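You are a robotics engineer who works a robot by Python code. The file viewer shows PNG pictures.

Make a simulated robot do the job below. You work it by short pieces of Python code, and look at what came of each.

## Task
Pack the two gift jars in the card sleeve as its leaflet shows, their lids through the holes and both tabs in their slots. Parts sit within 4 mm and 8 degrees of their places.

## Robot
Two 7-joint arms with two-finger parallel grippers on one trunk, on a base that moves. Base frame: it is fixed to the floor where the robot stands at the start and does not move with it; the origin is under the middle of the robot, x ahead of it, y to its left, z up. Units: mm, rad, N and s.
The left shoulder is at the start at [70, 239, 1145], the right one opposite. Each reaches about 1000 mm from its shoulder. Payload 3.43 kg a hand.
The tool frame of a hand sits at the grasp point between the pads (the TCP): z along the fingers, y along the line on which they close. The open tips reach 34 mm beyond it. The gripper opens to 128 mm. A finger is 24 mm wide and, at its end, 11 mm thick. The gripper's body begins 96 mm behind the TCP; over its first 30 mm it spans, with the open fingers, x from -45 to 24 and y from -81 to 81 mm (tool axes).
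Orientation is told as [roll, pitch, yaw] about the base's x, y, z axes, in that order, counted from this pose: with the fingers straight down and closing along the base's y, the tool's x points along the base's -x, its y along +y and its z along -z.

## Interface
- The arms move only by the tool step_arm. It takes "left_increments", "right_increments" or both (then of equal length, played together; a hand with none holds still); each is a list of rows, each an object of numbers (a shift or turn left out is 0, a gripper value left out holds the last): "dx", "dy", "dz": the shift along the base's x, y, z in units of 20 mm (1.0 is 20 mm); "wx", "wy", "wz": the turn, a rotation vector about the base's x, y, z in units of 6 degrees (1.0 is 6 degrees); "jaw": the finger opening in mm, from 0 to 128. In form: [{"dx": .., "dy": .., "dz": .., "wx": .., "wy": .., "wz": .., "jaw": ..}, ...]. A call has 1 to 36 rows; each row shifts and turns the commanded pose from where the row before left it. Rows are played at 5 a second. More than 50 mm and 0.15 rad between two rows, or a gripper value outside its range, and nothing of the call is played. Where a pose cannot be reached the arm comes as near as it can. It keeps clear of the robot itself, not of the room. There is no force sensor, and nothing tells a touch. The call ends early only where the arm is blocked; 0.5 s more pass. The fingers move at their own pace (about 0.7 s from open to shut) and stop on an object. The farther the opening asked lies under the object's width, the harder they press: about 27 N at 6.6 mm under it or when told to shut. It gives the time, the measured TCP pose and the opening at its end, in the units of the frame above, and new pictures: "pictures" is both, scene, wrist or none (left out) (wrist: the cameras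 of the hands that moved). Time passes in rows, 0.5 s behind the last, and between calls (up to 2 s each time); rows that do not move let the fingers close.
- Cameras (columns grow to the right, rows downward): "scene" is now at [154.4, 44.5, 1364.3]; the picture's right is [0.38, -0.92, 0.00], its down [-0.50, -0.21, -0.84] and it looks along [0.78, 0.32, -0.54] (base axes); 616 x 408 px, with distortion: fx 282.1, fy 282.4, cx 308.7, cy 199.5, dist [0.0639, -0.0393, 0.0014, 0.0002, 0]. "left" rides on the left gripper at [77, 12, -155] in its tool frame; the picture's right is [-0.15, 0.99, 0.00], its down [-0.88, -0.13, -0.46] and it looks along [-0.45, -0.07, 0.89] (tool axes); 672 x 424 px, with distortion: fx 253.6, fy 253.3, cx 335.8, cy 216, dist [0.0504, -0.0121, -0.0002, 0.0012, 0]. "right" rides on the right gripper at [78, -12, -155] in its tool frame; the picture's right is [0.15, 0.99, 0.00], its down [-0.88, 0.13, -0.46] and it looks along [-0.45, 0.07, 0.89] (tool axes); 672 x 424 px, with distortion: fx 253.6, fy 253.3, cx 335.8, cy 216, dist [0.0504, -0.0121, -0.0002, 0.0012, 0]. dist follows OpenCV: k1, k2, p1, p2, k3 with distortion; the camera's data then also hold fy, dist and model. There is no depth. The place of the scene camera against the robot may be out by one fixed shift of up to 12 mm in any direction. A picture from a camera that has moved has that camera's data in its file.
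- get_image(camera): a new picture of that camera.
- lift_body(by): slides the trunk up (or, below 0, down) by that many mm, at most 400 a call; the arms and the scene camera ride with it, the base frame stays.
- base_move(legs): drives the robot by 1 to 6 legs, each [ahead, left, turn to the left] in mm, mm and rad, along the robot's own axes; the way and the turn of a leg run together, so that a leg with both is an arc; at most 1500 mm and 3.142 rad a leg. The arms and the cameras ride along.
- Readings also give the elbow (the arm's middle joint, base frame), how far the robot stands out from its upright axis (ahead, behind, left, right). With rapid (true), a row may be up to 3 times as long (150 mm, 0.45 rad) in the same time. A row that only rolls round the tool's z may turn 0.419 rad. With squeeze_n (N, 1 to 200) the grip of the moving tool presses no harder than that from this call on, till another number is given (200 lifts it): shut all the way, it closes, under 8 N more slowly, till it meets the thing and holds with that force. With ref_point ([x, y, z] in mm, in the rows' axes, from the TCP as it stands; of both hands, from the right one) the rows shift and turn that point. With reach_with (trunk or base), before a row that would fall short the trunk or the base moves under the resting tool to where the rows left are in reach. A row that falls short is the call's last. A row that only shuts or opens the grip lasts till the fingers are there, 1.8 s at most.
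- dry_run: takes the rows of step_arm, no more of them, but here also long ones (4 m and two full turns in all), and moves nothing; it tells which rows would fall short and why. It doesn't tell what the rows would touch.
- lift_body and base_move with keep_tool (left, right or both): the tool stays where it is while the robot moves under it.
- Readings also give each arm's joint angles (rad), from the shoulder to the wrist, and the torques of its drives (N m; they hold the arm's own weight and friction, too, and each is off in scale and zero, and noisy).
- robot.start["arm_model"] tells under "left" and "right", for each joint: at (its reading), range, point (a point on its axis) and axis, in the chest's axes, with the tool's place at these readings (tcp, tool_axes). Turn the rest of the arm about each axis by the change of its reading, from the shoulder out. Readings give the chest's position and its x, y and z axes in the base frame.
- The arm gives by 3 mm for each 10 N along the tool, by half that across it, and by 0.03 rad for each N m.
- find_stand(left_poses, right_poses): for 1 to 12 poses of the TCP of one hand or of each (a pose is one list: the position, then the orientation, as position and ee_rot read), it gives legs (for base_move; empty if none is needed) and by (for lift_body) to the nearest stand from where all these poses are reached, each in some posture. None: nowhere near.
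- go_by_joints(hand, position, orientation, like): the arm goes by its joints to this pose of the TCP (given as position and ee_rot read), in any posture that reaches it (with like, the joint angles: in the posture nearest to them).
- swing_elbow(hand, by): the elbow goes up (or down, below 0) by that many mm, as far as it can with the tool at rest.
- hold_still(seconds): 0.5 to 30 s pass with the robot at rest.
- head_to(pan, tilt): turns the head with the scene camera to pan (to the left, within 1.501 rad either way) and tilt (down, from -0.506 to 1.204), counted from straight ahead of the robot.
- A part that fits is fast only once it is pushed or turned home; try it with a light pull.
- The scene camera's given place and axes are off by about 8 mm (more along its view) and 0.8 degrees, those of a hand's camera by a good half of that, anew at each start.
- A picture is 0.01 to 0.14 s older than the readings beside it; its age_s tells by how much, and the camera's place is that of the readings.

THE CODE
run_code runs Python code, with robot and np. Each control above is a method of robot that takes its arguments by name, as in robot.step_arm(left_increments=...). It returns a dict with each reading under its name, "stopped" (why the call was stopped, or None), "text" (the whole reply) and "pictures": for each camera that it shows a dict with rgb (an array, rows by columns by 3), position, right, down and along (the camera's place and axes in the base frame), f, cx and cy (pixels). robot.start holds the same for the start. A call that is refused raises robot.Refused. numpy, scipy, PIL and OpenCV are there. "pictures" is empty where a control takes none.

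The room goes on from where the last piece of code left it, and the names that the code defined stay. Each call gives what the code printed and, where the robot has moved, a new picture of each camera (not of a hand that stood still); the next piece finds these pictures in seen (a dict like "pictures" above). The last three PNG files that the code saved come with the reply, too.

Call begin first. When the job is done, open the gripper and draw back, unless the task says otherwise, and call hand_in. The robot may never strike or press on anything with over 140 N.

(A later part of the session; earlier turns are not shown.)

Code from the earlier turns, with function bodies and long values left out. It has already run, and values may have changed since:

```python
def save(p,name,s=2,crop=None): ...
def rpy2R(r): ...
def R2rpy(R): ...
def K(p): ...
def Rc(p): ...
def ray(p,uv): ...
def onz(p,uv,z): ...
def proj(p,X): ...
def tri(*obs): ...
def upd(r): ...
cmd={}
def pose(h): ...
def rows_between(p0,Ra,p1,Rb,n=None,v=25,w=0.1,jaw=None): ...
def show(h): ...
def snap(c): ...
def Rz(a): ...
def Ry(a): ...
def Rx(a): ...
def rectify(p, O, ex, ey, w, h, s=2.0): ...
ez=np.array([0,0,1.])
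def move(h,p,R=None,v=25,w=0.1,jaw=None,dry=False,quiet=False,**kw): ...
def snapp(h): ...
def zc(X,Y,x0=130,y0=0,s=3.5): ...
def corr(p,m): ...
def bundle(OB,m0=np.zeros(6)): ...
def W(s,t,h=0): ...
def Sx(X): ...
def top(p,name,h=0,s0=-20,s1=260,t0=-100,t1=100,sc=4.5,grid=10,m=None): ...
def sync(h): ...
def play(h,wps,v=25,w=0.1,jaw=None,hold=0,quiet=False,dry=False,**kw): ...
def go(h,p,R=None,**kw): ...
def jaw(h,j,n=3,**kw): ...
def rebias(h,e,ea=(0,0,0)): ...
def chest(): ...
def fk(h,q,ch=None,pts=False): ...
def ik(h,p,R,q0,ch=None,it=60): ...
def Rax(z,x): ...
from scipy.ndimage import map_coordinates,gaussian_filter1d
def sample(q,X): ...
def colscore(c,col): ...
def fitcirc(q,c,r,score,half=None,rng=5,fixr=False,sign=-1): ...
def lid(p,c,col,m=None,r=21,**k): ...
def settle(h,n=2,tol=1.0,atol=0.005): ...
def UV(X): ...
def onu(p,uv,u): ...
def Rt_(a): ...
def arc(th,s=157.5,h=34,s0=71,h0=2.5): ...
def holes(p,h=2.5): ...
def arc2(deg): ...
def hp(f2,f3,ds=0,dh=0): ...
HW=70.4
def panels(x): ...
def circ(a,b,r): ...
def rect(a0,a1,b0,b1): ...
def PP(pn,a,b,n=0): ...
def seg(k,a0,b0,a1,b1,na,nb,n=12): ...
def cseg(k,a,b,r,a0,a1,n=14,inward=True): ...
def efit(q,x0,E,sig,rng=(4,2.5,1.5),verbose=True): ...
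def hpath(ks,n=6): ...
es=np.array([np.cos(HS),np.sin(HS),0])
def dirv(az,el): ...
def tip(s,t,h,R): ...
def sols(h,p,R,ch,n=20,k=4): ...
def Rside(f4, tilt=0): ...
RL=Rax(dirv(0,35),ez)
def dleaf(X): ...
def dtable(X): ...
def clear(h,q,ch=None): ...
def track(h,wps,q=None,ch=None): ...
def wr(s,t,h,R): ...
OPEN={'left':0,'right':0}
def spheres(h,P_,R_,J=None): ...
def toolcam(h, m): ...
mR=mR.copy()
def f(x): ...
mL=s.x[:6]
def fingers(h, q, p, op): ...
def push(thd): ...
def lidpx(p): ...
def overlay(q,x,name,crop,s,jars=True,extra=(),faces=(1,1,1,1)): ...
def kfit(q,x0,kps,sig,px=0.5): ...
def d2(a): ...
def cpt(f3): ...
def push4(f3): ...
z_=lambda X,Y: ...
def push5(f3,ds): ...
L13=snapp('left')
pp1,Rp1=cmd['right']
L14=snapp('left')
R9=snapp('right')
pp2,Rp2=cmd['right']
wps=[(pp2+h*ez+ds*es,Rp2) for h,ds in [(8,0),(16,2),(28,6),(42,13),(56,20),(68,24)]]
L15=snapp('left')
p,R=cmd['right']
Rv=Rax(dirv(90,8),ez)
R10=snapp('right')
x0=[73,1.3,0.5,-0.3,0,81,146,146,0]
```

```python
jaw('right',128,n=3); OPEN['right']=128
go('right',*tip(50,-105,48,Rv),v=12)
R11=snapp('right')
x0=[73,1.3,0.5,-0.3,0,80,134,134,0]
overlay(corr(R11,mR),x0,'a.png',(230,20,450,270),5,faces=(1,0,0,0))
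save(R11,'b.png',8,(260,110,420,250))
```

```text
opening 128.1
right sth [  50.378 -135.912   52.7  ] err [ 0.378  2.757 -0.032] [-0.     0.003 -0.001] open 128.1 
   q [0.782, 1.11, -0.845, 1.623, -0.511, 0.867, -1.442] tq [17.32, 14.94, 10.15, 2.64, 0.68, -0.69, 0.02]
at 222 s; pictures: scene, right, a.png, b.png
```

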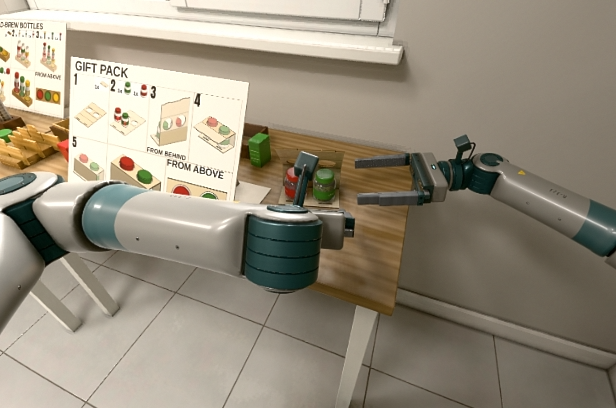

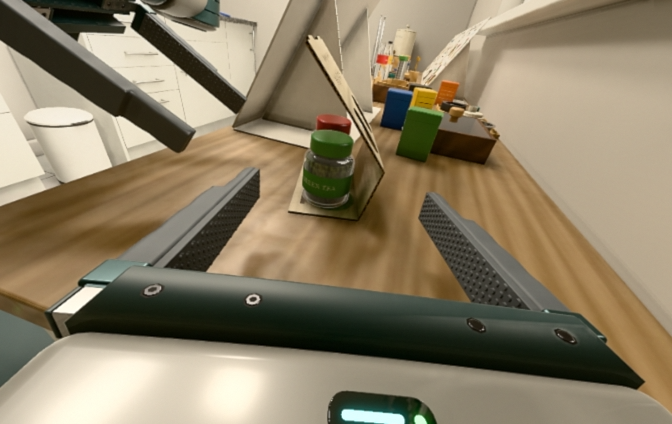

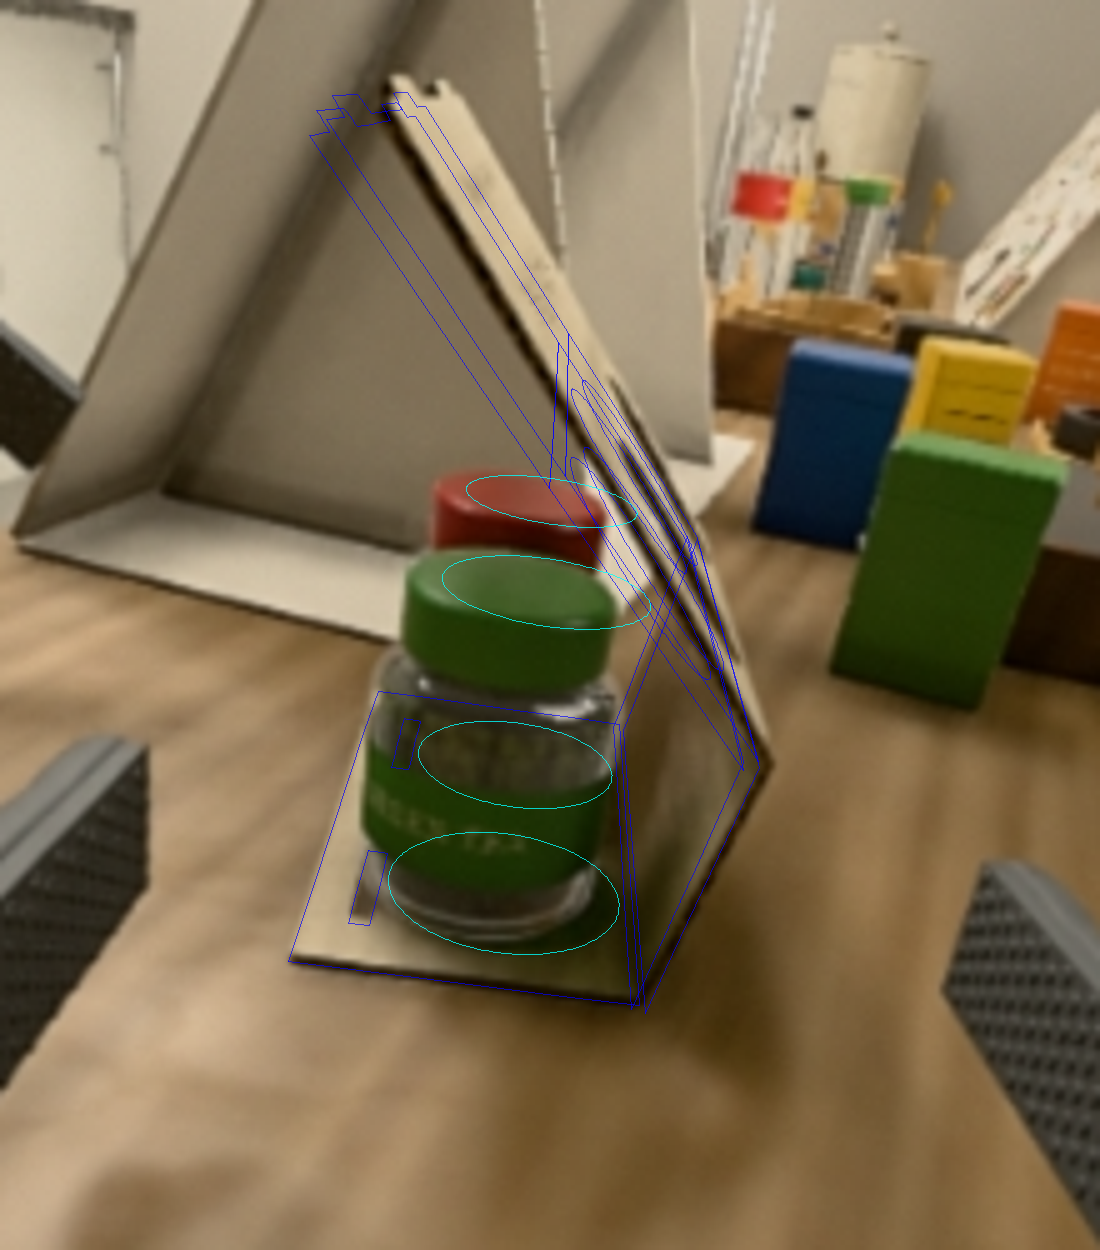

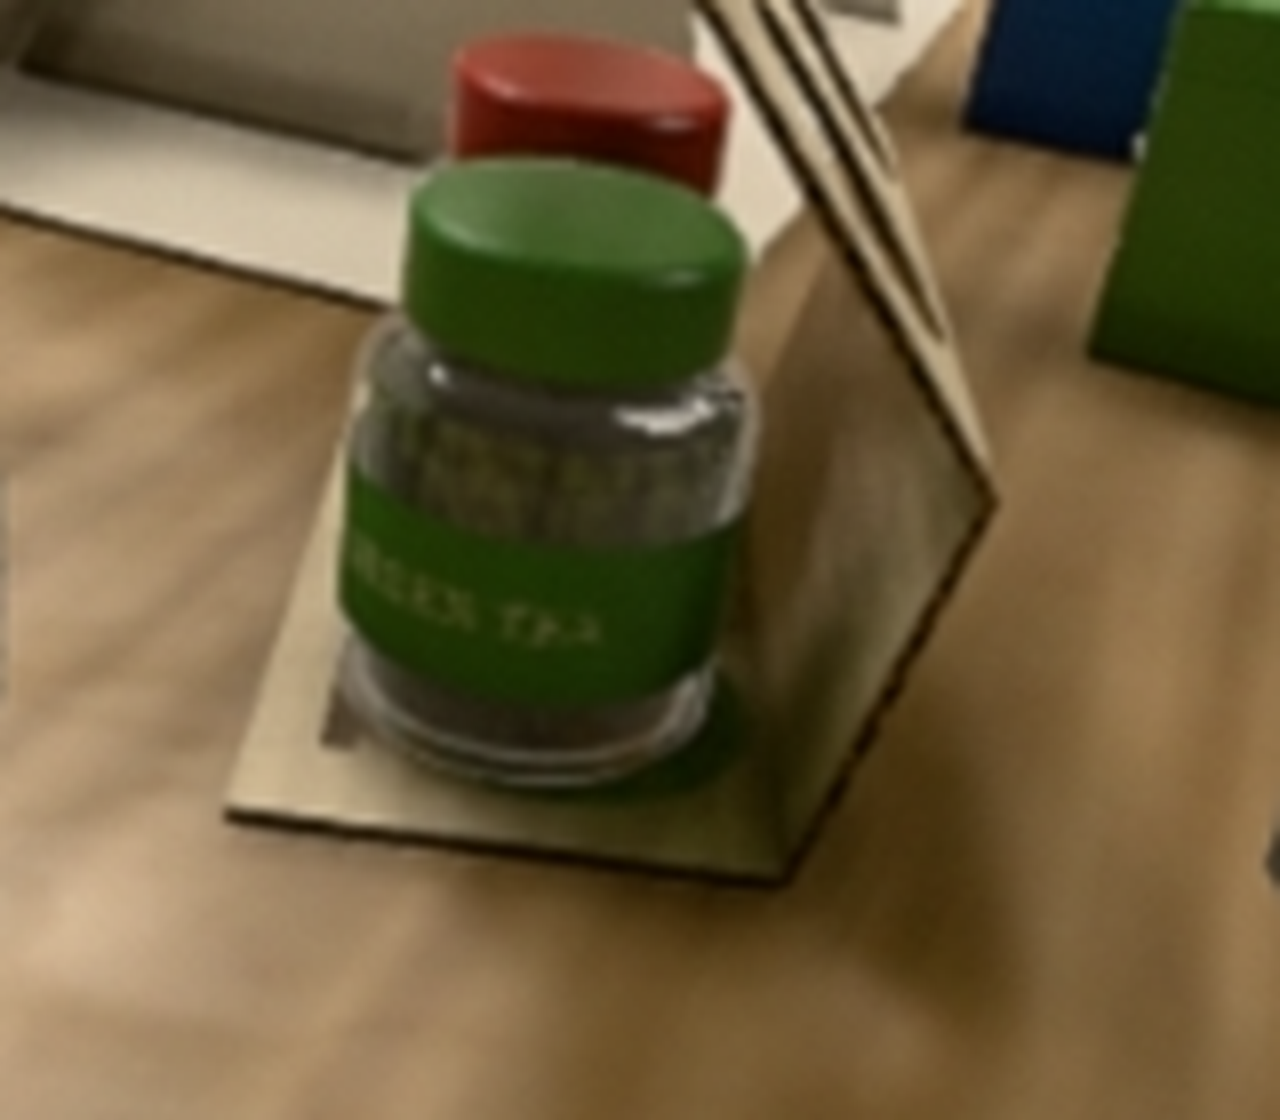

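```python
jaw('left',0,n=4); OPEN['left']=0
track('left',[tip(-15,34,22,RL),tip(12,34,22,RL),tip(-15,-32,22,RL)])
go('left',*tip(-14,34,22,RL),v=10)
L16=snapp('left'); R12=snapp('right')
q=corr(L16,mL); t0,Rt,F=fingers('left',q,L16,0); print('tip by camera',Sx(t0+34*Rt[:,2]))
x0=[73,1.3,0.5,-0.3,0,79,129,129,0]
overlay(q,x0,'a.png',(240,60,520,260),4.8,extra=F)
overlay(corr(R12,mR),x0,'b.png',(230,20,450,270),5,faces=(1,0,0,0))
```

```text
opening 0.2
[ 1.39  0.21 -1.54  2.09  0.45 -1.6  -1.64] err 0.000 elbow [-275.  369.  157.] wrist [-236.   34.  177.] leaf/table/wall [ 48.  63. 377.]
[ 1.4   0.2  -1.54  2.01  0.46 -1.53 -1.68] err 0.000 elbow [-272.  366.  160.] wrist [-209.   34.  177.] leaf/table/wall [ 28.  63. 351.]
[ 1.39  0.04 -1.55  2.    0.44 -1.66 -1.61] err 0.000 elbow [-250.  305.  155.] wrist [-236.  -32.  177.] leaf/table/wall [ 36.  63. 352.]
left sth [-39.261  34.355  39.   ] err [ 2.59   0.355 -2.502] [0.001 0.002 0.001] open 0.2 
   q [1.396, 0.197, -1.552, 2.086, 0.45, -1.6, -1.639] tq [23.93, -1.87, 10.37, 2.7, -1.04, 0.02, 0.02]
tip by camera [-10.931  34.342  20.271]
at 226 s; pictures: scene, left, a.png, b.png
```

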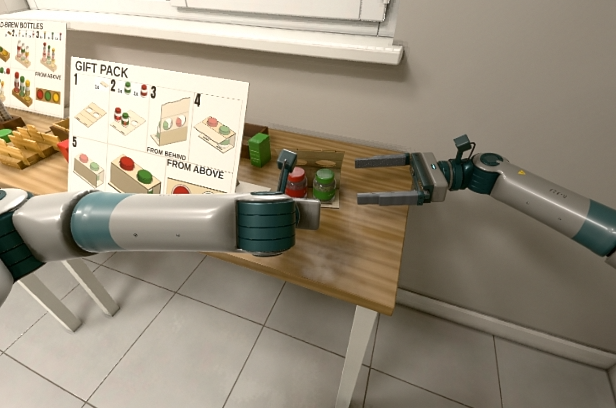

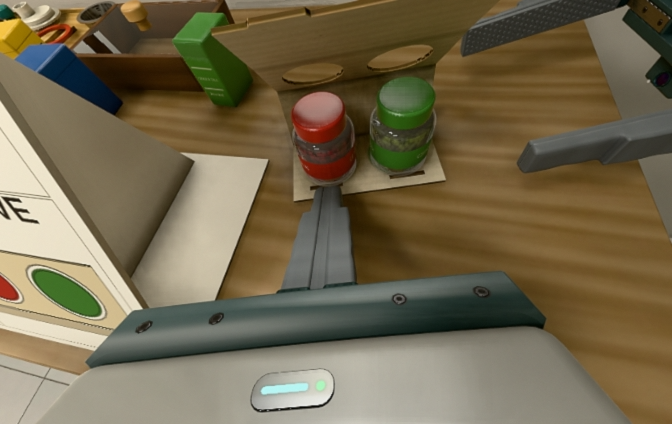

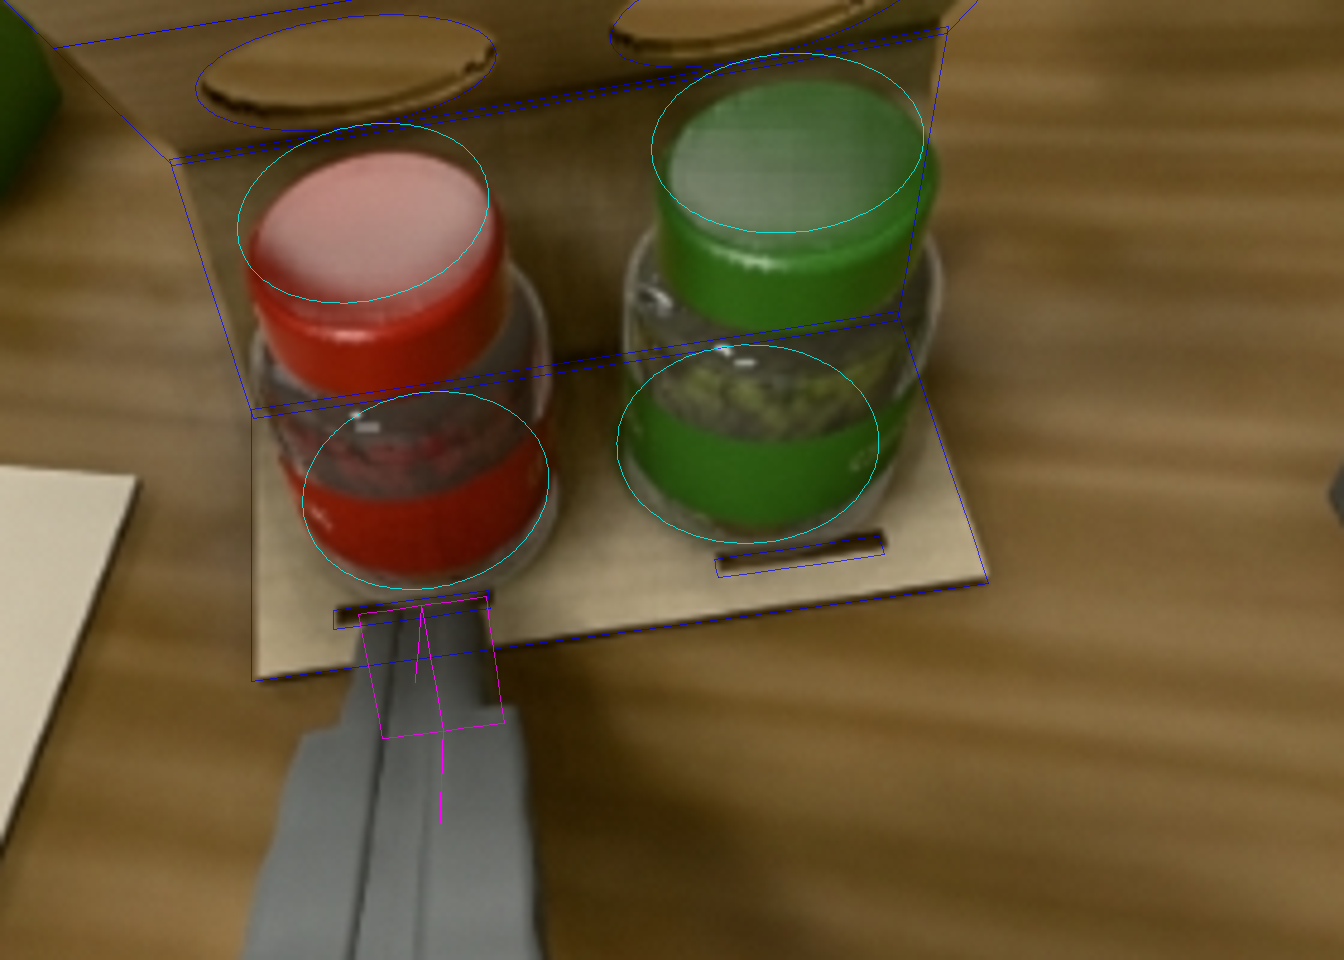

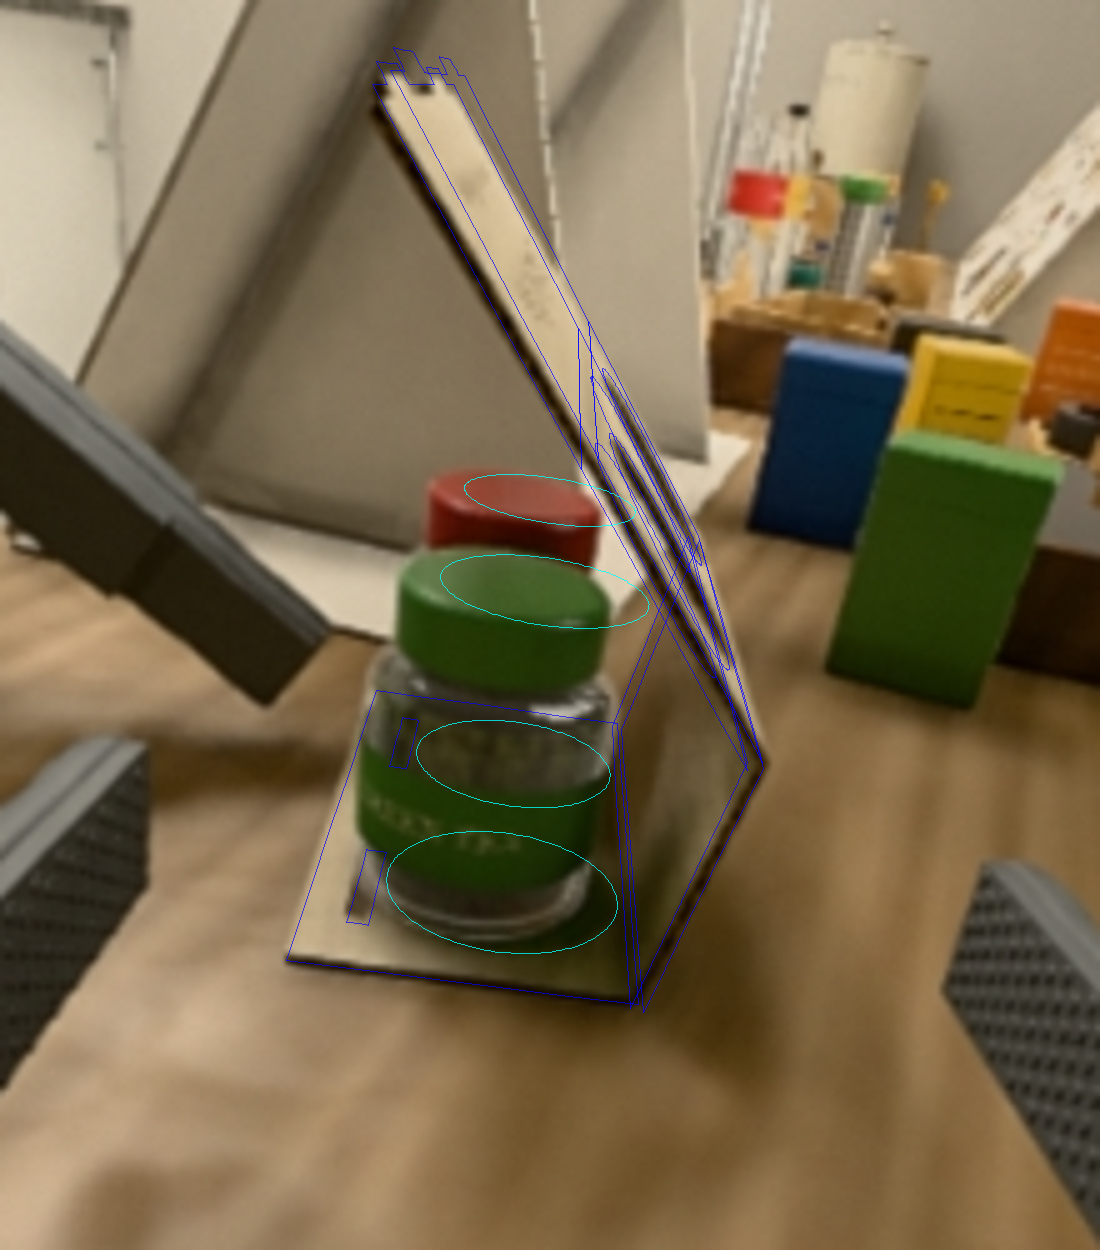

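```python
def rowedges(q,col,t,hs=(63,64.5,66,67.5),c=43.7):
    # lid's silhouette along s, seen from the side, at its own t
    out=[]
    for h in hs:
        ss=np.arange(c-36,c+36,0.1); X=W(0,t,h)+ss[:,None]*es
        g=gaussian_filter1d(colscore(sample(q,X),col),6,order=1)
        a=g[:300].argmax(); b=420+g[420:].argmin(); out.append((ss[a],ss[b]))
    o=np.median(out,0); return round(o.mean(),1),round(o[1]-o[0],1)
def sidebase(q):
    # near-right corner and crease-1 corner via the overlay fit of the base's near edge
    tt=np.arange(-66,-45,2.); ss=np.arange(-8,10,0.1); e=[]
    for t in tt:
        g=gaussian_filter1d(sample(q,W(0,t,2)+ss[:,None]*es).mean(-1),6,order=1); e.append(ss[g.argmax()])
    return round(float(np.median(e)),1)
def jarstate(p):
    q=corr(p,mR); b=sidebase(q); g=rowedges(q,'g',-32); r_=rowedges(q,'r',34.5,hs=(65,66.5,68))
    print('near edge',b,'green',g,'-> s',round(g[0]-b,1),' red',r_,'-> s',round(r_[0]-b,1))
jarstate(R11);jarstate(R12)
go('left',*tip(-2,34,22,RL),v=4,quiet=True)
go('left',*tip(5,34,22,RL),v=1.2)
R13=snapp('right'); jarstate(R13); L17=snapp('left')
overlay(corr(R13,mR),x0,'b.png',(260,90,420,240),7,faces=(1,0,0,0))
```

```text
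near edge 1.6 green (np.float64(36.9), np.float64(38.8)) -> s 35.3  red (np.float64(36.7), np.float64(38.8)) -> s 35.1
near edge 0.9 green (np.float64(36.0), np.float64(39.2)) -> s 35.1  red (np.float64(35.8), np.float64(39.6)) -> s 34.9
left sth [-18.351  34.668  38.5  ] err [ 4.5    0.668 -3.002] [ 0.001  0.002 -0.   ] open 0.2 
   q [1.403, 0.192, -1.546, 2.021, 0.459, -1.548, -1.667] tq [24.34, -0.95, 10.45, 2.21, -0.97, -0.03, 0.01]
near edge 1.0 green (np.float64(36.3), np.float64(39.5)) -> s 35.3  red (np.float64(41.4), np.float64(41.2)) -> s 40.4
at 229 s; pictures: scene, left, b.png
```

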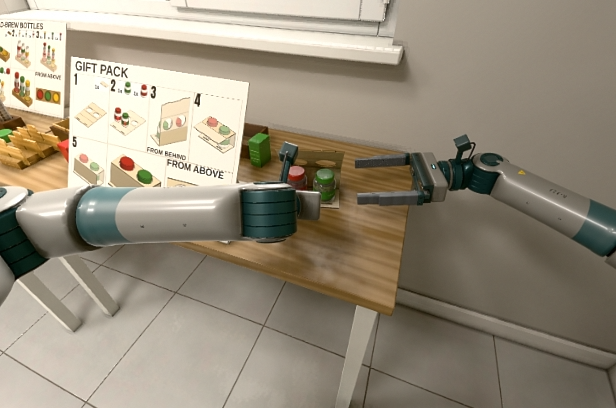

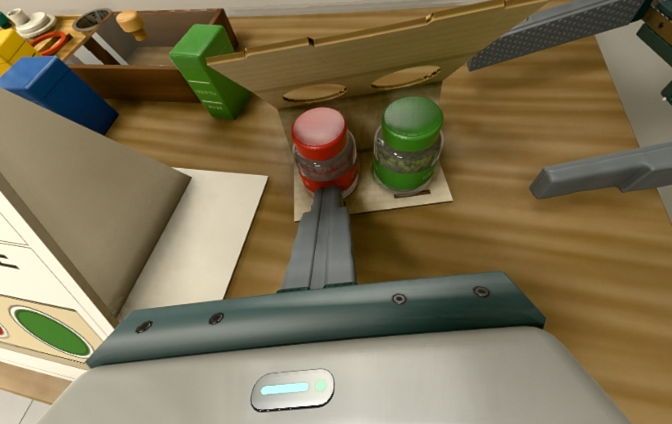

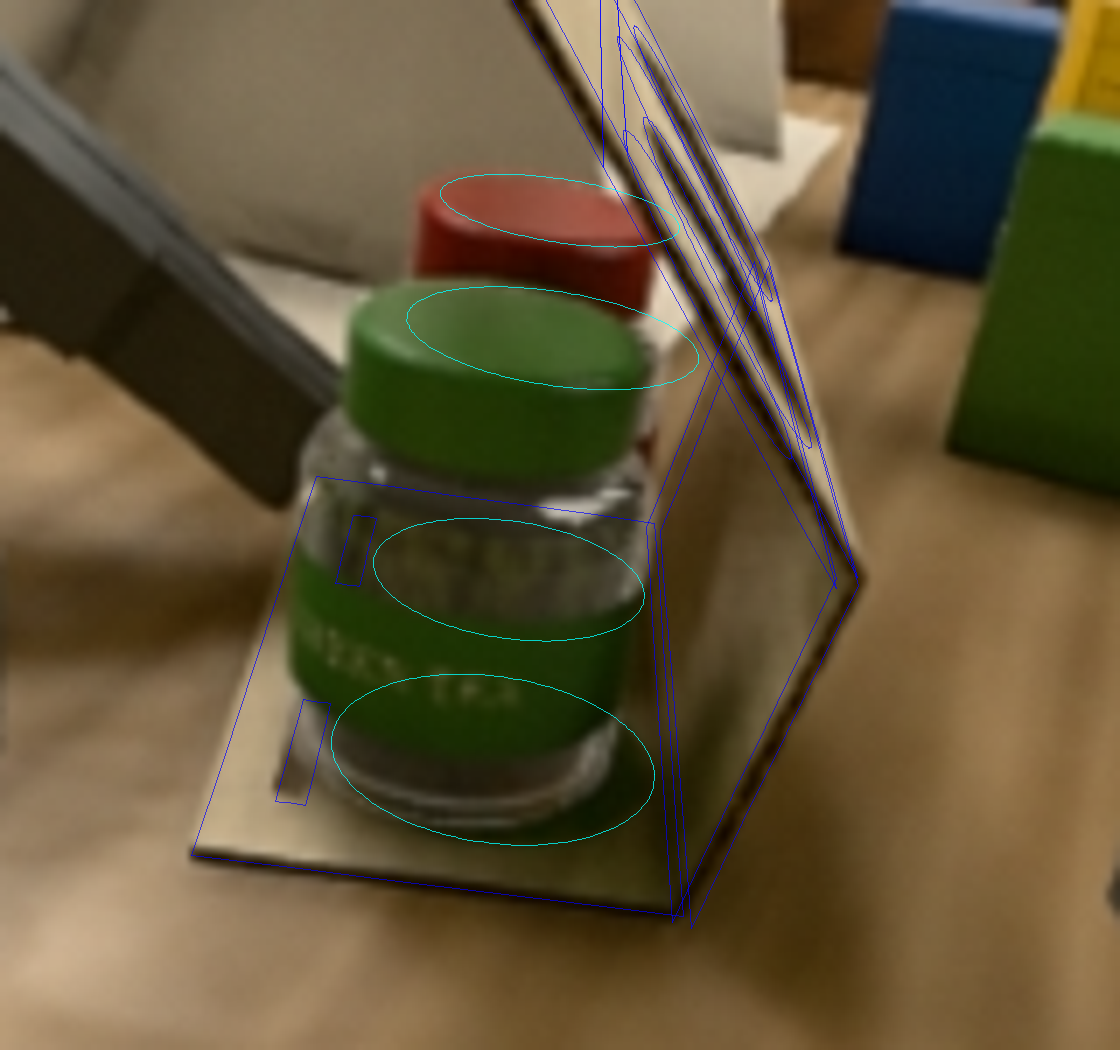

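```python
go('left',*tip(7.2,34,22,RL),v=1,quiet=True)
go('left',*tip(-8,34,23,RL),v=5,quiet=True)
R14=snapp('right'); jarstate(R14)
go('left',*tip(-8,-32.5,22,RL),v=12,quiet=True)
go('left',*tip(-2,-32.5,22,RL),v=3,quiet=True)
go('left',*tip(5,-32.5,22,RL),v=1.2)
R15=snapp('right'); jarstate(R15); L18=snapp('left')
overlay(corr(R15,mR),x0,'b.png',(260,90,420,240),7,faces=(1,0,0,0))
```

```text
near edge 1.0 green (np.float64(36.4), np.float64(40.1)) -> s 35.4  red (np.float64(43.3), np.float64(40.9)) -> s 42.3
left sth [-20.407 -31.16   39.3  ] err [ 2.444  1.34  -2.202] [-0.     0.002 -0.001] open 0.2 
   q [1.396, 0.037, -1.545, 1.939, 0.45, -1.614, -1.639] tq [23.43, -1.86, 10.17, 1.96, -1.12, -0.09, -0.05]
near edge 0.9 green (np.float64(40.2), np.float64(39.0)) -> s 39.3  red (np.float64(42.5), np.float64(39.2)) -> s 41.6
at 235 s; pictures: scene, left, b.png
```

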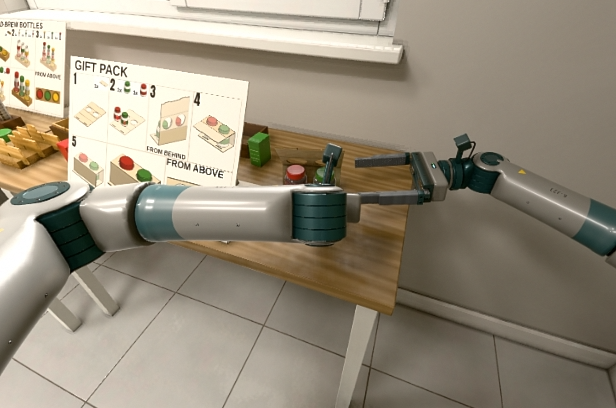

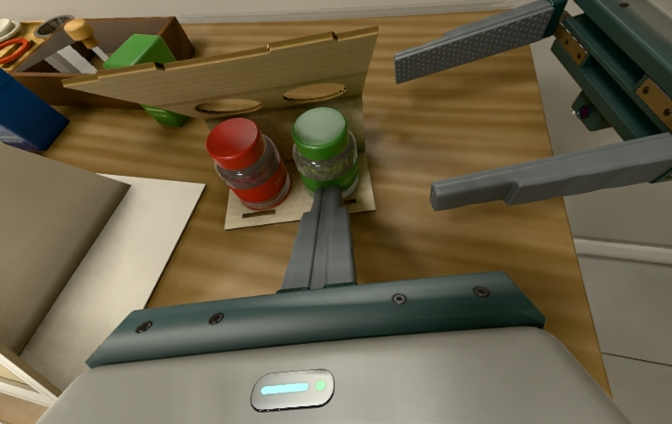

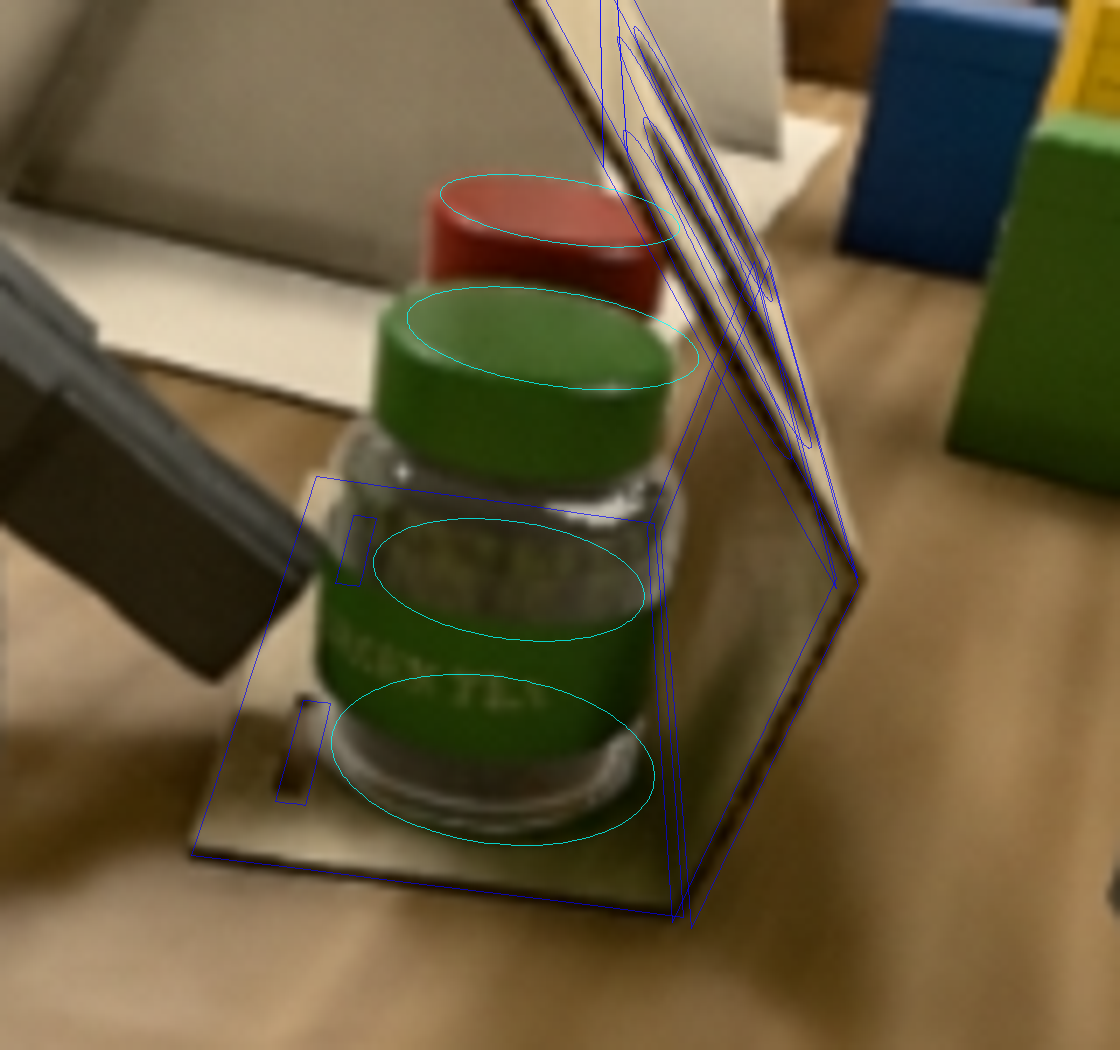

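```python
go('left',*tip(7.5,-32.5,22,RL),v=1,quiet=True)
go('left',*tip(-10,-32.5,24,RL),v=5,quiet=True)
go('left',*tip(-32,2,30,RL),v=10,quiet=True)
R16=snapp('right'); jarstate(R16); L19=snapp('left')
q=corr(L19,mL)
overlay(q,[73,1.3,0.5,-0.3,0,79,130,130,0],'a.png',(220,30,460,220),5.6)
overlay(corr(R16,mR),[72,1.3,0.5,-0.3,0,79,130,130,0],'b.png',(260,90,420,240),7,faces=(1,0,0,0))
```

```text
near edge 0.9 green (np.float64(42.7), np.float64(39.0)) -> s 41.8  red (np.float64(42.9), np.float64(40.0)) -> s 42.0
at 239 s; pictures: scene, left, a.png, b.png
```

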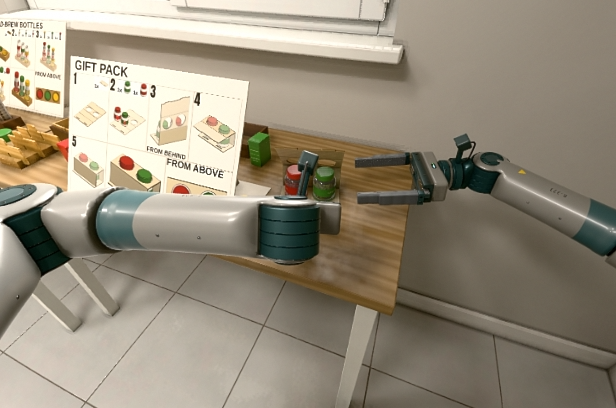

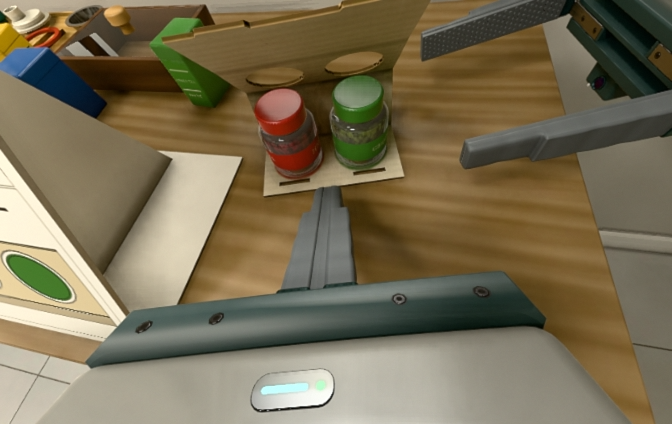

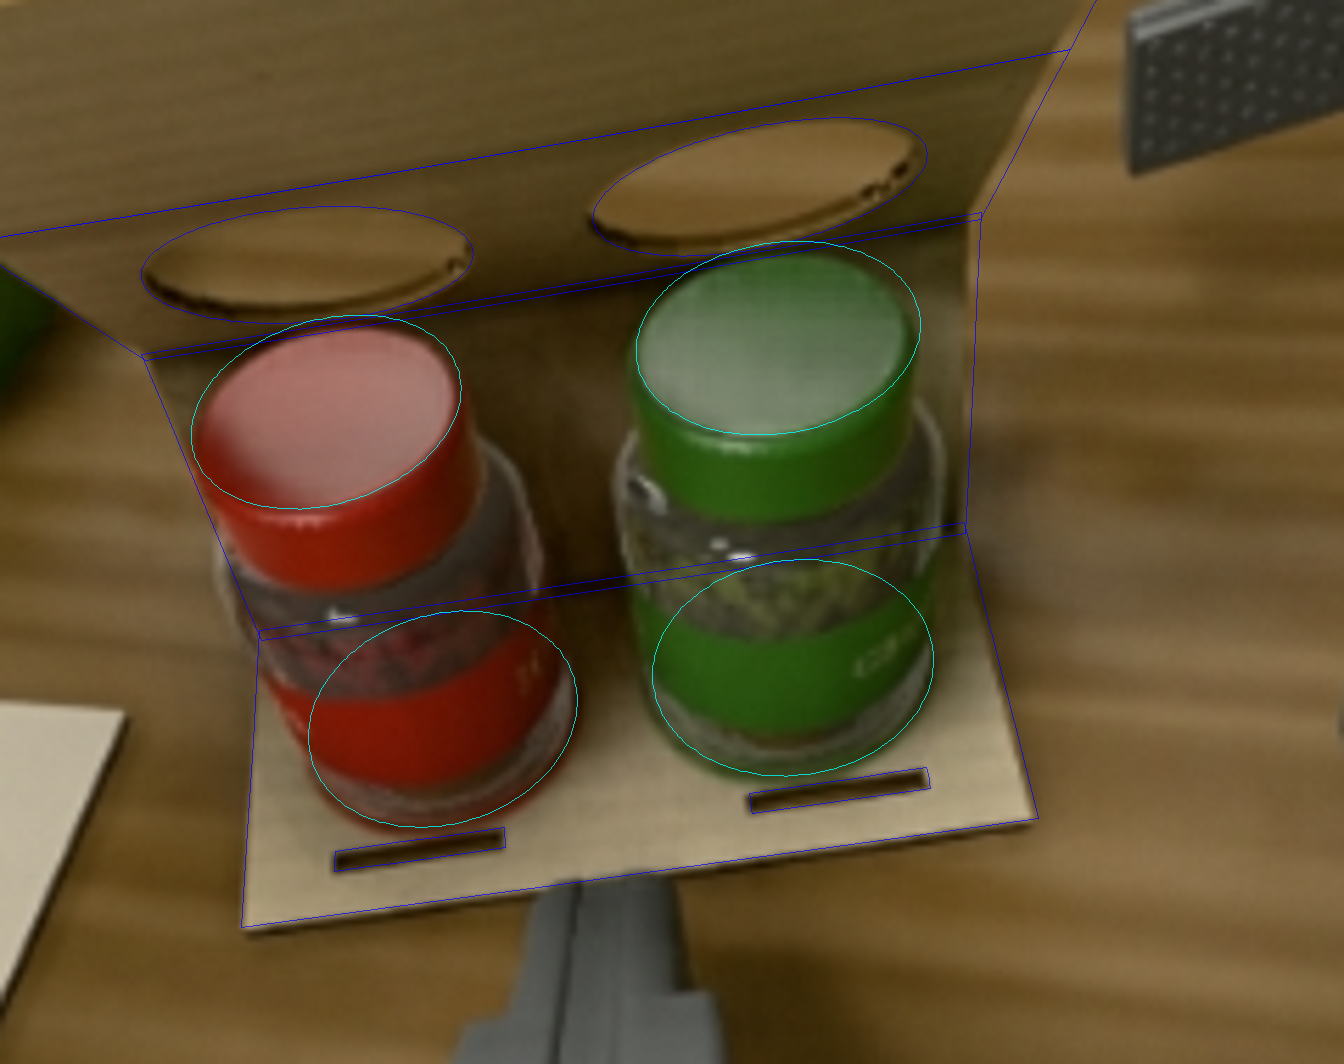

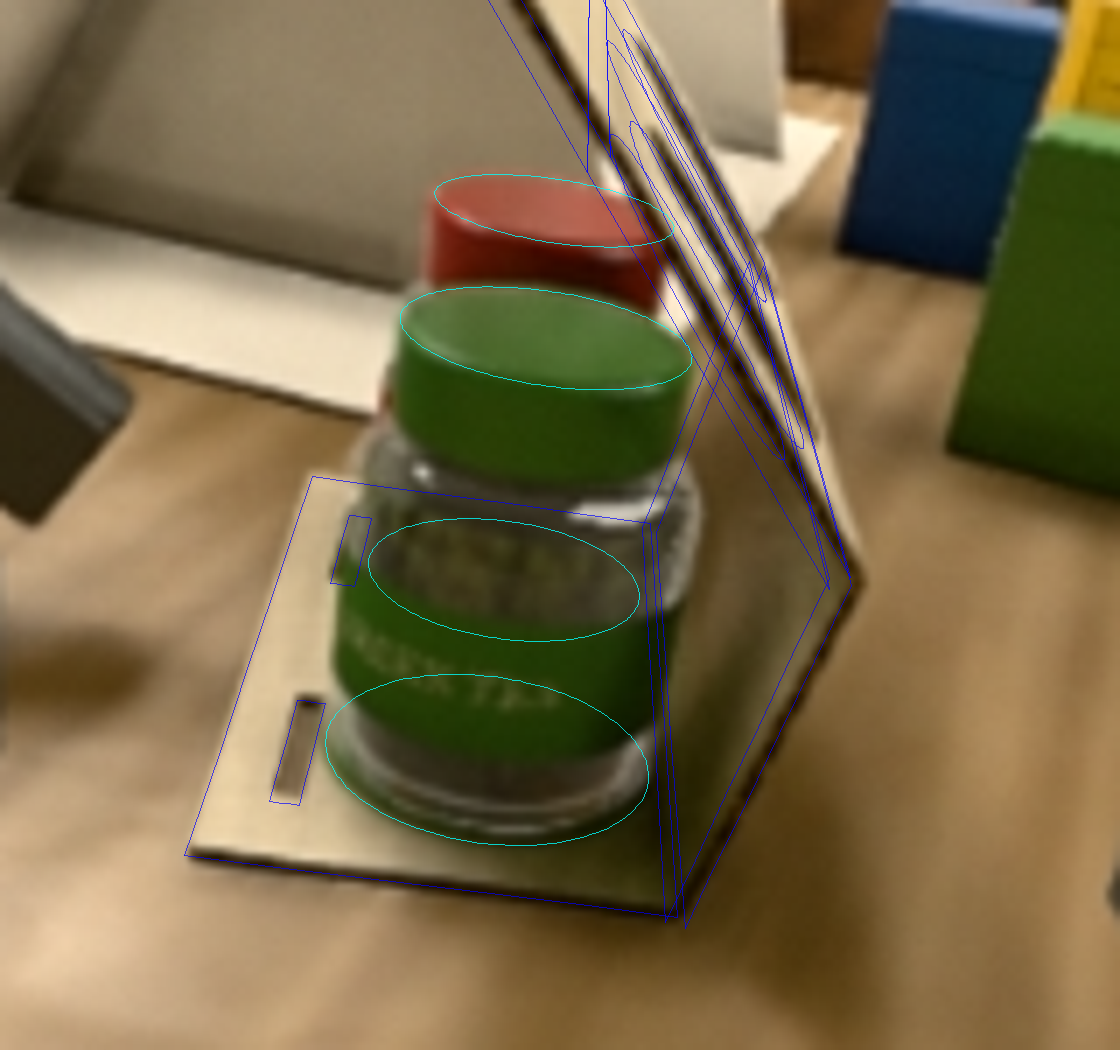

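```python
tr=toolcam('right',mR)
for uv in [(136,265),(575,316),(66,325),(643,386)]:
    o,d=ray(tr,uv); print('z=-96',(o+d*(-96-o[2])/d[2]).round(1),'x=24',(o+d*(24-o[0])/d[0]).round(1))
BASE=np.array([72.7,1.8,1.5,-0.2])   # crease-1 s,t,h, yaw
D4=20.5; TILT=10; INS=11
def pinch(a1,f3,f4,ds=0,dh=0,back=0):
    pn=panels([BASE[0]+ds,BASE[1],BASE[2]+dh,BASE[3],0,a1,f3,f4]); o,d,e,n=pn[3]
    R=Rax(e*np.cos(np.radians(TILT))+d*np.sin(np.radians(TILT)),-d)
    return o+D4*d+(-HW+INS)*e-(34+back)*R[:,2],R
def low(p,R):
    pts=[(x,y,z) for x in(-24,24) for y in(-78,78) for z in(-96,-126)]+[(-45,y,z) for y in(-20,20) for z in(-96,-135)]+[(77+a,-14+b,-158+c) for a in(-22,22) for b in(-18,18) for c in(-22,22)]
    return min(Sx(p+R@np.array(o,float))[2] for o in pts)
keys=[(79,128.5,128.5),(80,131,180),(80,135,213),(80,134,196),(84,142,207),(87,150,220),(90,158,232),(90.5,166,244),(90.5,175,256),(90.3,176,268),(90,180,270)]
for k in keys: print(k,round(low(*pinch(*k)),1),Sx(pinch(*k)[0]).round())
pre=[tip(50,-135,70,Rv),tip(40,-135,150,Rv),(pinch(79,128.5,200,back=70)[0]+55*ez,pinch(79,128.5,200)[1]),(pinch(79,128.5,128.5,back=70)[0]+30*ez,pinch(79,128.5,128.5)[1]),pinch(79,128.5,128.5,back=35)]
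OPEN['right']=26
track('right',pre+[pinch(*k) for k in keys])
play('right',pre+[pinch(*k) for k in keys],dry=True,v=60,w=0.35)
```

```text
z=-96 [ 22.8 -63.4 -96. ] x=24 [ 24.  -62.3 -97.4]
z=-96 [ 21.9  64.6 -96. ] x=24 [ 24.   61.4 -98.3]
z=-96 [ -3.9 -88.8 -96. ] x=24 [  24.   -62.5 -116.4]
z=-96 [ -6.4 105.5 -96. ] x=24 [  24.    60.  -117.6]
(79, 128.5, 128.5) 11.8 [ 37. -91. 115.]
(80, 131, 180) 24.2 [ 29. -91. 102.]
(80, 135, 213) 22.2 [ 28. -91.  91.]
(80, 134, 196) 19.2 [ 27. -91.  96.]
(84, 142, 207) 15.2 [ 19. -91.  88.]
(87, 150, 220) 14.3 [ 13. -91.  79.]
(90, 158, 232) 15.6 [  9. -91.  69.]
(90.5, 166, 244) 19.2 [  8. -91.  60.]
(90.5, 175, 256) 17.8 [ 10. -91.  49.]
(90.3, 176, 268) 19.7 [ 13. -91.  48.]
(90, 180, 270) 16.3 [ 13. -91.  44.]
[ 0.8   1.16 -0.82  1.61 -0.48  0.92 -1.43] err 0.000 elbow [-235. -585.  108.] wrist [  50. -402.  108.] leaf/table/wall [264.  29. 140.]
[ 0.92  1.21 -0.82  1.7  -0.51  0.91 -1.25] err 0.000 elbow [-234. -595.  141.] wrist [  40. -402.  188.] leaf/table/wall [262.  66. 141.]
[ 1.11  1.15 -1.06  1.54 -0.3   1.09 -0.23] err 0.000 elbow [-205. -571.  152.] wrist [  82. -392.  172.] leaf/table/wall [251.  77. 117.]
[ 1.11  1.17 -1.25  1.54  0.06  1.03  0.67] err 0.000 elbow [-211. -576.  149.] wrist [  70. -392.  103.] leaf/table/wall [252.  49. 106.]
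[ 1.07  1.12 -1.26  1.56  0.05  0.97  0.62] err 0.000 elbow [-200. -560.  133.] wrist [  66. -358.   78.] leaf/table/wall [233.  11. 132.]
[ 1.09  1.08 -1.27  1.59  0.04  0.89  0.63] err 0.000 elbow [-188. -546.  129.] wrist [  62. -323.   83.] leaf/table/wall [198.  10. 145.]
[ 1.04  1.06 -1.13  1.58 -0.24  0.94 -0.03] err 0.000 elbow [-188. -543.  119.] wrist [  69. -323.  102.] leaf/table/wall [196.   6. 139.]
[ 1.    1.06 -1.05  1.62 -0.41  0.91 -0.46] err 0.000 elbow [-193. -546.  114.] wrist [  62. -323.  114.] leaf/table/wall [196.   6. 142.]
[ 1.02  1.06 -1.09  1.6  -0.32  0.93 -0.24] err 0.000 elbow [-190. -544.  117.] wrist [  66. -323.  107.] leaf/table/wall [196.   8. 150.]
[ 0.99  1.07 -1.06  1.65 -0.38  0.9  -0.39] err 0.000 elbow [-196. -550.  113.] wrist [  55. -323.  107.] leaf/table/wall [196.   8. 152.]
[ 0.95  1.08 -1.02  1.69 -0.44  0.86 -0.57] err 0.000 elbow [-203. -555.  109.] wrist [  44. -323.  105.] leaf/table/wall [196.   8. 165.]
[ 0.91  1.09 -0.99  1.72 -0.5   0.82 -0.74] err 0.000 elbow [-209. -559.  104.] wrist [  33. -323.  101.] leaf/table/wall [197.  11. 175.]
[ 0.86  1.09 -0.95  1.75 -0.55  0.79 -0.92] err 0.000 elbow [-214. -562.   98.] wrist [  25. -323.   97.] leaf/table/wall [198.  14. 185.]
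[ 0.82  1.09 -0.91  1.76 -0.61  0.75 -1.1 ] err 0.000 elbow [-220. -563.   90.] wrist [  19. -323.   89.] leaf/table/wall [201.  18. 193.]
[ 0.78  1.09 -0.87  1.78 -0.66  0.72 -1.26] err 0.000 elbow [-224. -565.   85.] wrist [  13. -323.   89.] leaf/table/wall [205.  19. 197.]
[ 0.77  1.09 -0.86  1.78 -0.67  0.71 -1.3 ] err 0.000 elbow [-225. -564.   82.] wrist [  13. -323.   85.] leaf/table/wall [207.  15. 197.]
every row is in reach
at 239 s; pictures: scene
```

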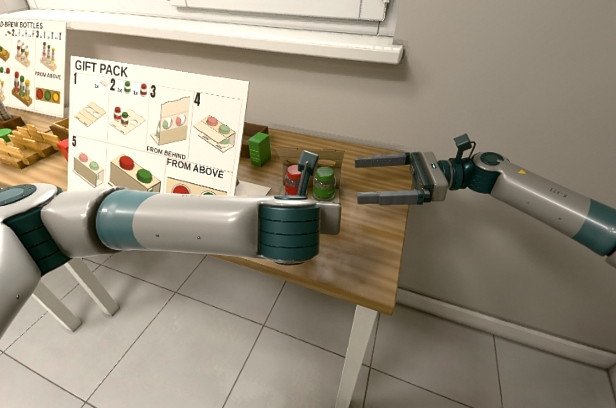

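```python
go('left',*tip(-80,10,45,RL),v=12,quiet=True)
play('right',pre[:2],jaw=26,v=15,quiet=True)
play('right',pre[2:],v=15,w=0.12)
R17=snapp('right'); L20=snapp('left')
xq=[72.7,1.8,1.5,-0.2,0,79,128.5,128.5,0]
q=corr(R17,mR); t0,Rt,F=fingers('right',q,R17,26); print('tip by camera',Sx(t0+34*Rt[:,2]))
overlay(q,xq,'a.png',(200,20,480,290),4,faces=(1,0,0,0),extra=F)
```

```text
right sth [  41.918 -126.706  111.1  ] err [ 0.818 -1.264  0.807] [-0.004  0.002  0.001] open 26.3 
   q [1.084, 1.129, -1.278, 1.562, 0.07, 0.976, 0.611] tq [17.45, 10.48, 10.15, 1.9, 0.69, -0.2, -0.06]
tip by camera [ 38.032 -93.864 116.789]
at 248 s; pictures: scene, right, left, a.png
```

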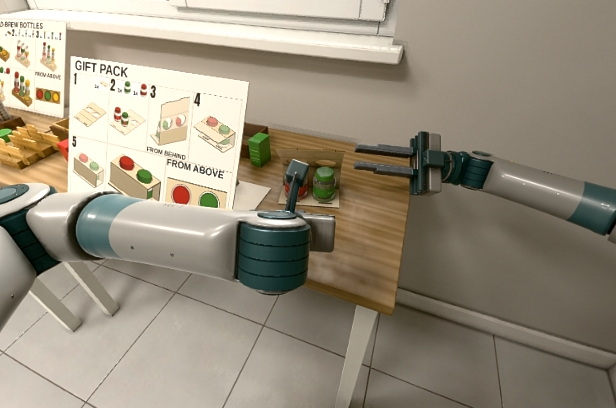

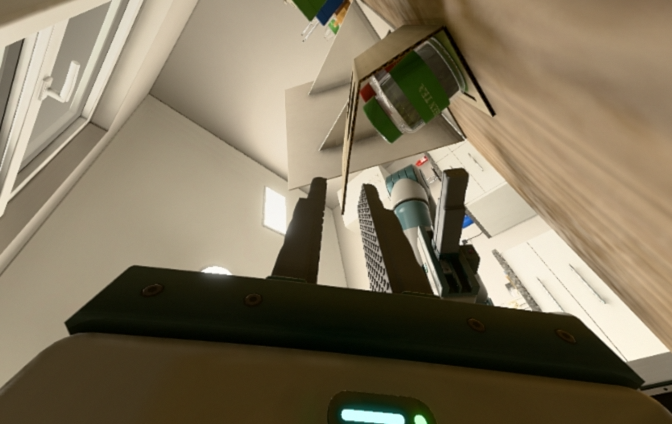

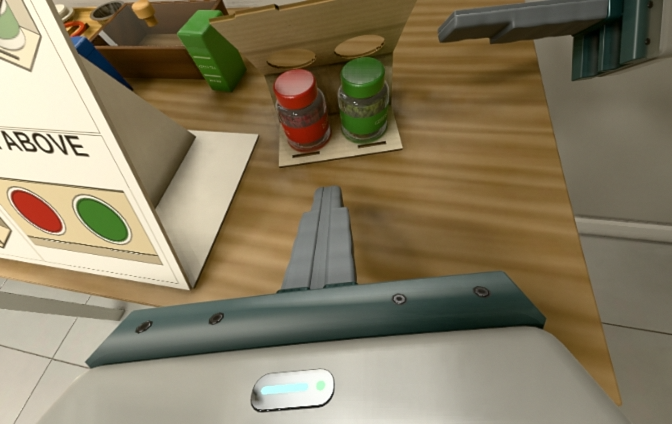

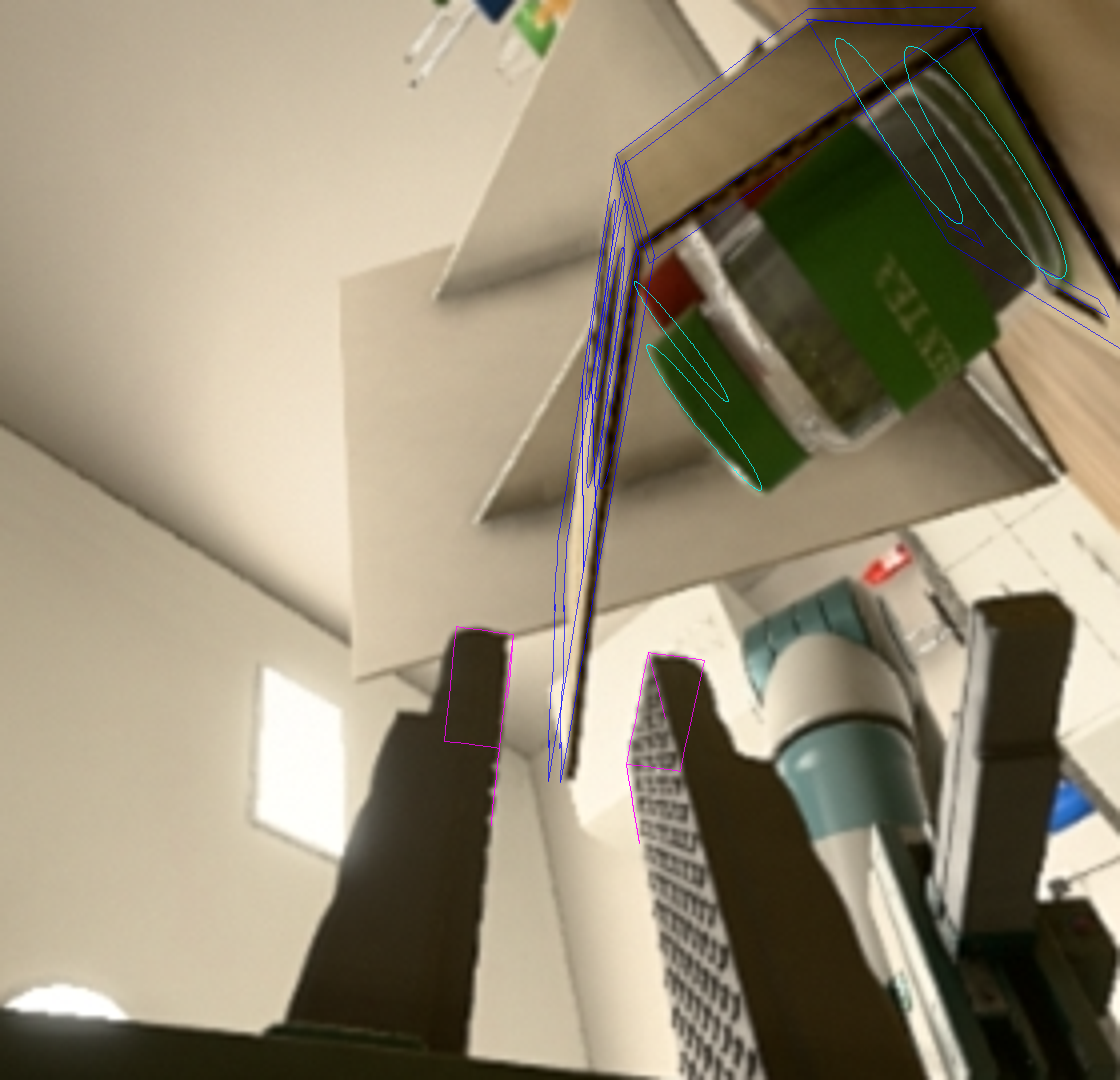

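```python
z_=lambda X,Y:zc(X,Y,200,20,4)
kps=[((1,0,-HW,0),z_(975,37)),((2,0,-HW,0),z_(641,250)),((3,55.5,-HW,0),z_(571,779)),((0,0,-HW,0),(494.5,114.5)),((2,0,HW,-1.5),z_(617,157))]
xq=kfit(corr(R17,mR),[72.7,1.8,1.5,-0.2,0,79,130,131,0],kps,np.array([2,2,2,0.3,0.01,5,5,3,0.2]))
RL2=Rax(dirv(0,22),ez)
track('left',[tip(-75,0,75,RL2)])
go('left',*tip(-75,0,75,RL2),v=10,quiet=True)
go('right',*pinch(79,130,131.5,back=14),v=6)
R18=snapp('right'); L21=snapp('left')
q=corr(R18,mR); t0,Rt,F=fingers('right',q,R18,26); print('tip by camera',Sx(t0+34*Rt[:,2]))
overlay(q,xq,'a.png',(220,20,520,260),4,faces=(1,0,0,0),extra=F)
overlay(corr(L21,mL),xq,'b.png',(200,10,520,240),4,extra=F)
```

```text
x [ 70.4   3.4   2.1   0.    0.   76.3 130.5 131.2  -0.1] res px [ 0.4 -0.7  0.2  0.1  0.  -0.1 -0.4  0.9 -0.6  0. ]
[ 1.42  0.1  -1.62  2.3   0.23 -1.87 -1.5 ] err 0.000 elbow [-256.  331.  164.] wrist [-325.   -0.  176.] leaf/table/wall [115.  88. 426.]
right sth [  37.546 -105.649  110.2  ] err [ 0.328 -0.902 -1.56 ] [-0.004  0.002  0.002] open 26.3 
   q [1.082, 1.105, -1.267, 1.587, 0.045, 0.932, 0.571] tq [18.49, 11.08, 10.39, 2.09, 0.77, -0.21, -0.06]
tip by camera [ 31.821 -71.715 116.493]
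at 251 s; pictures: scene, right, left, a.png, b.png
```

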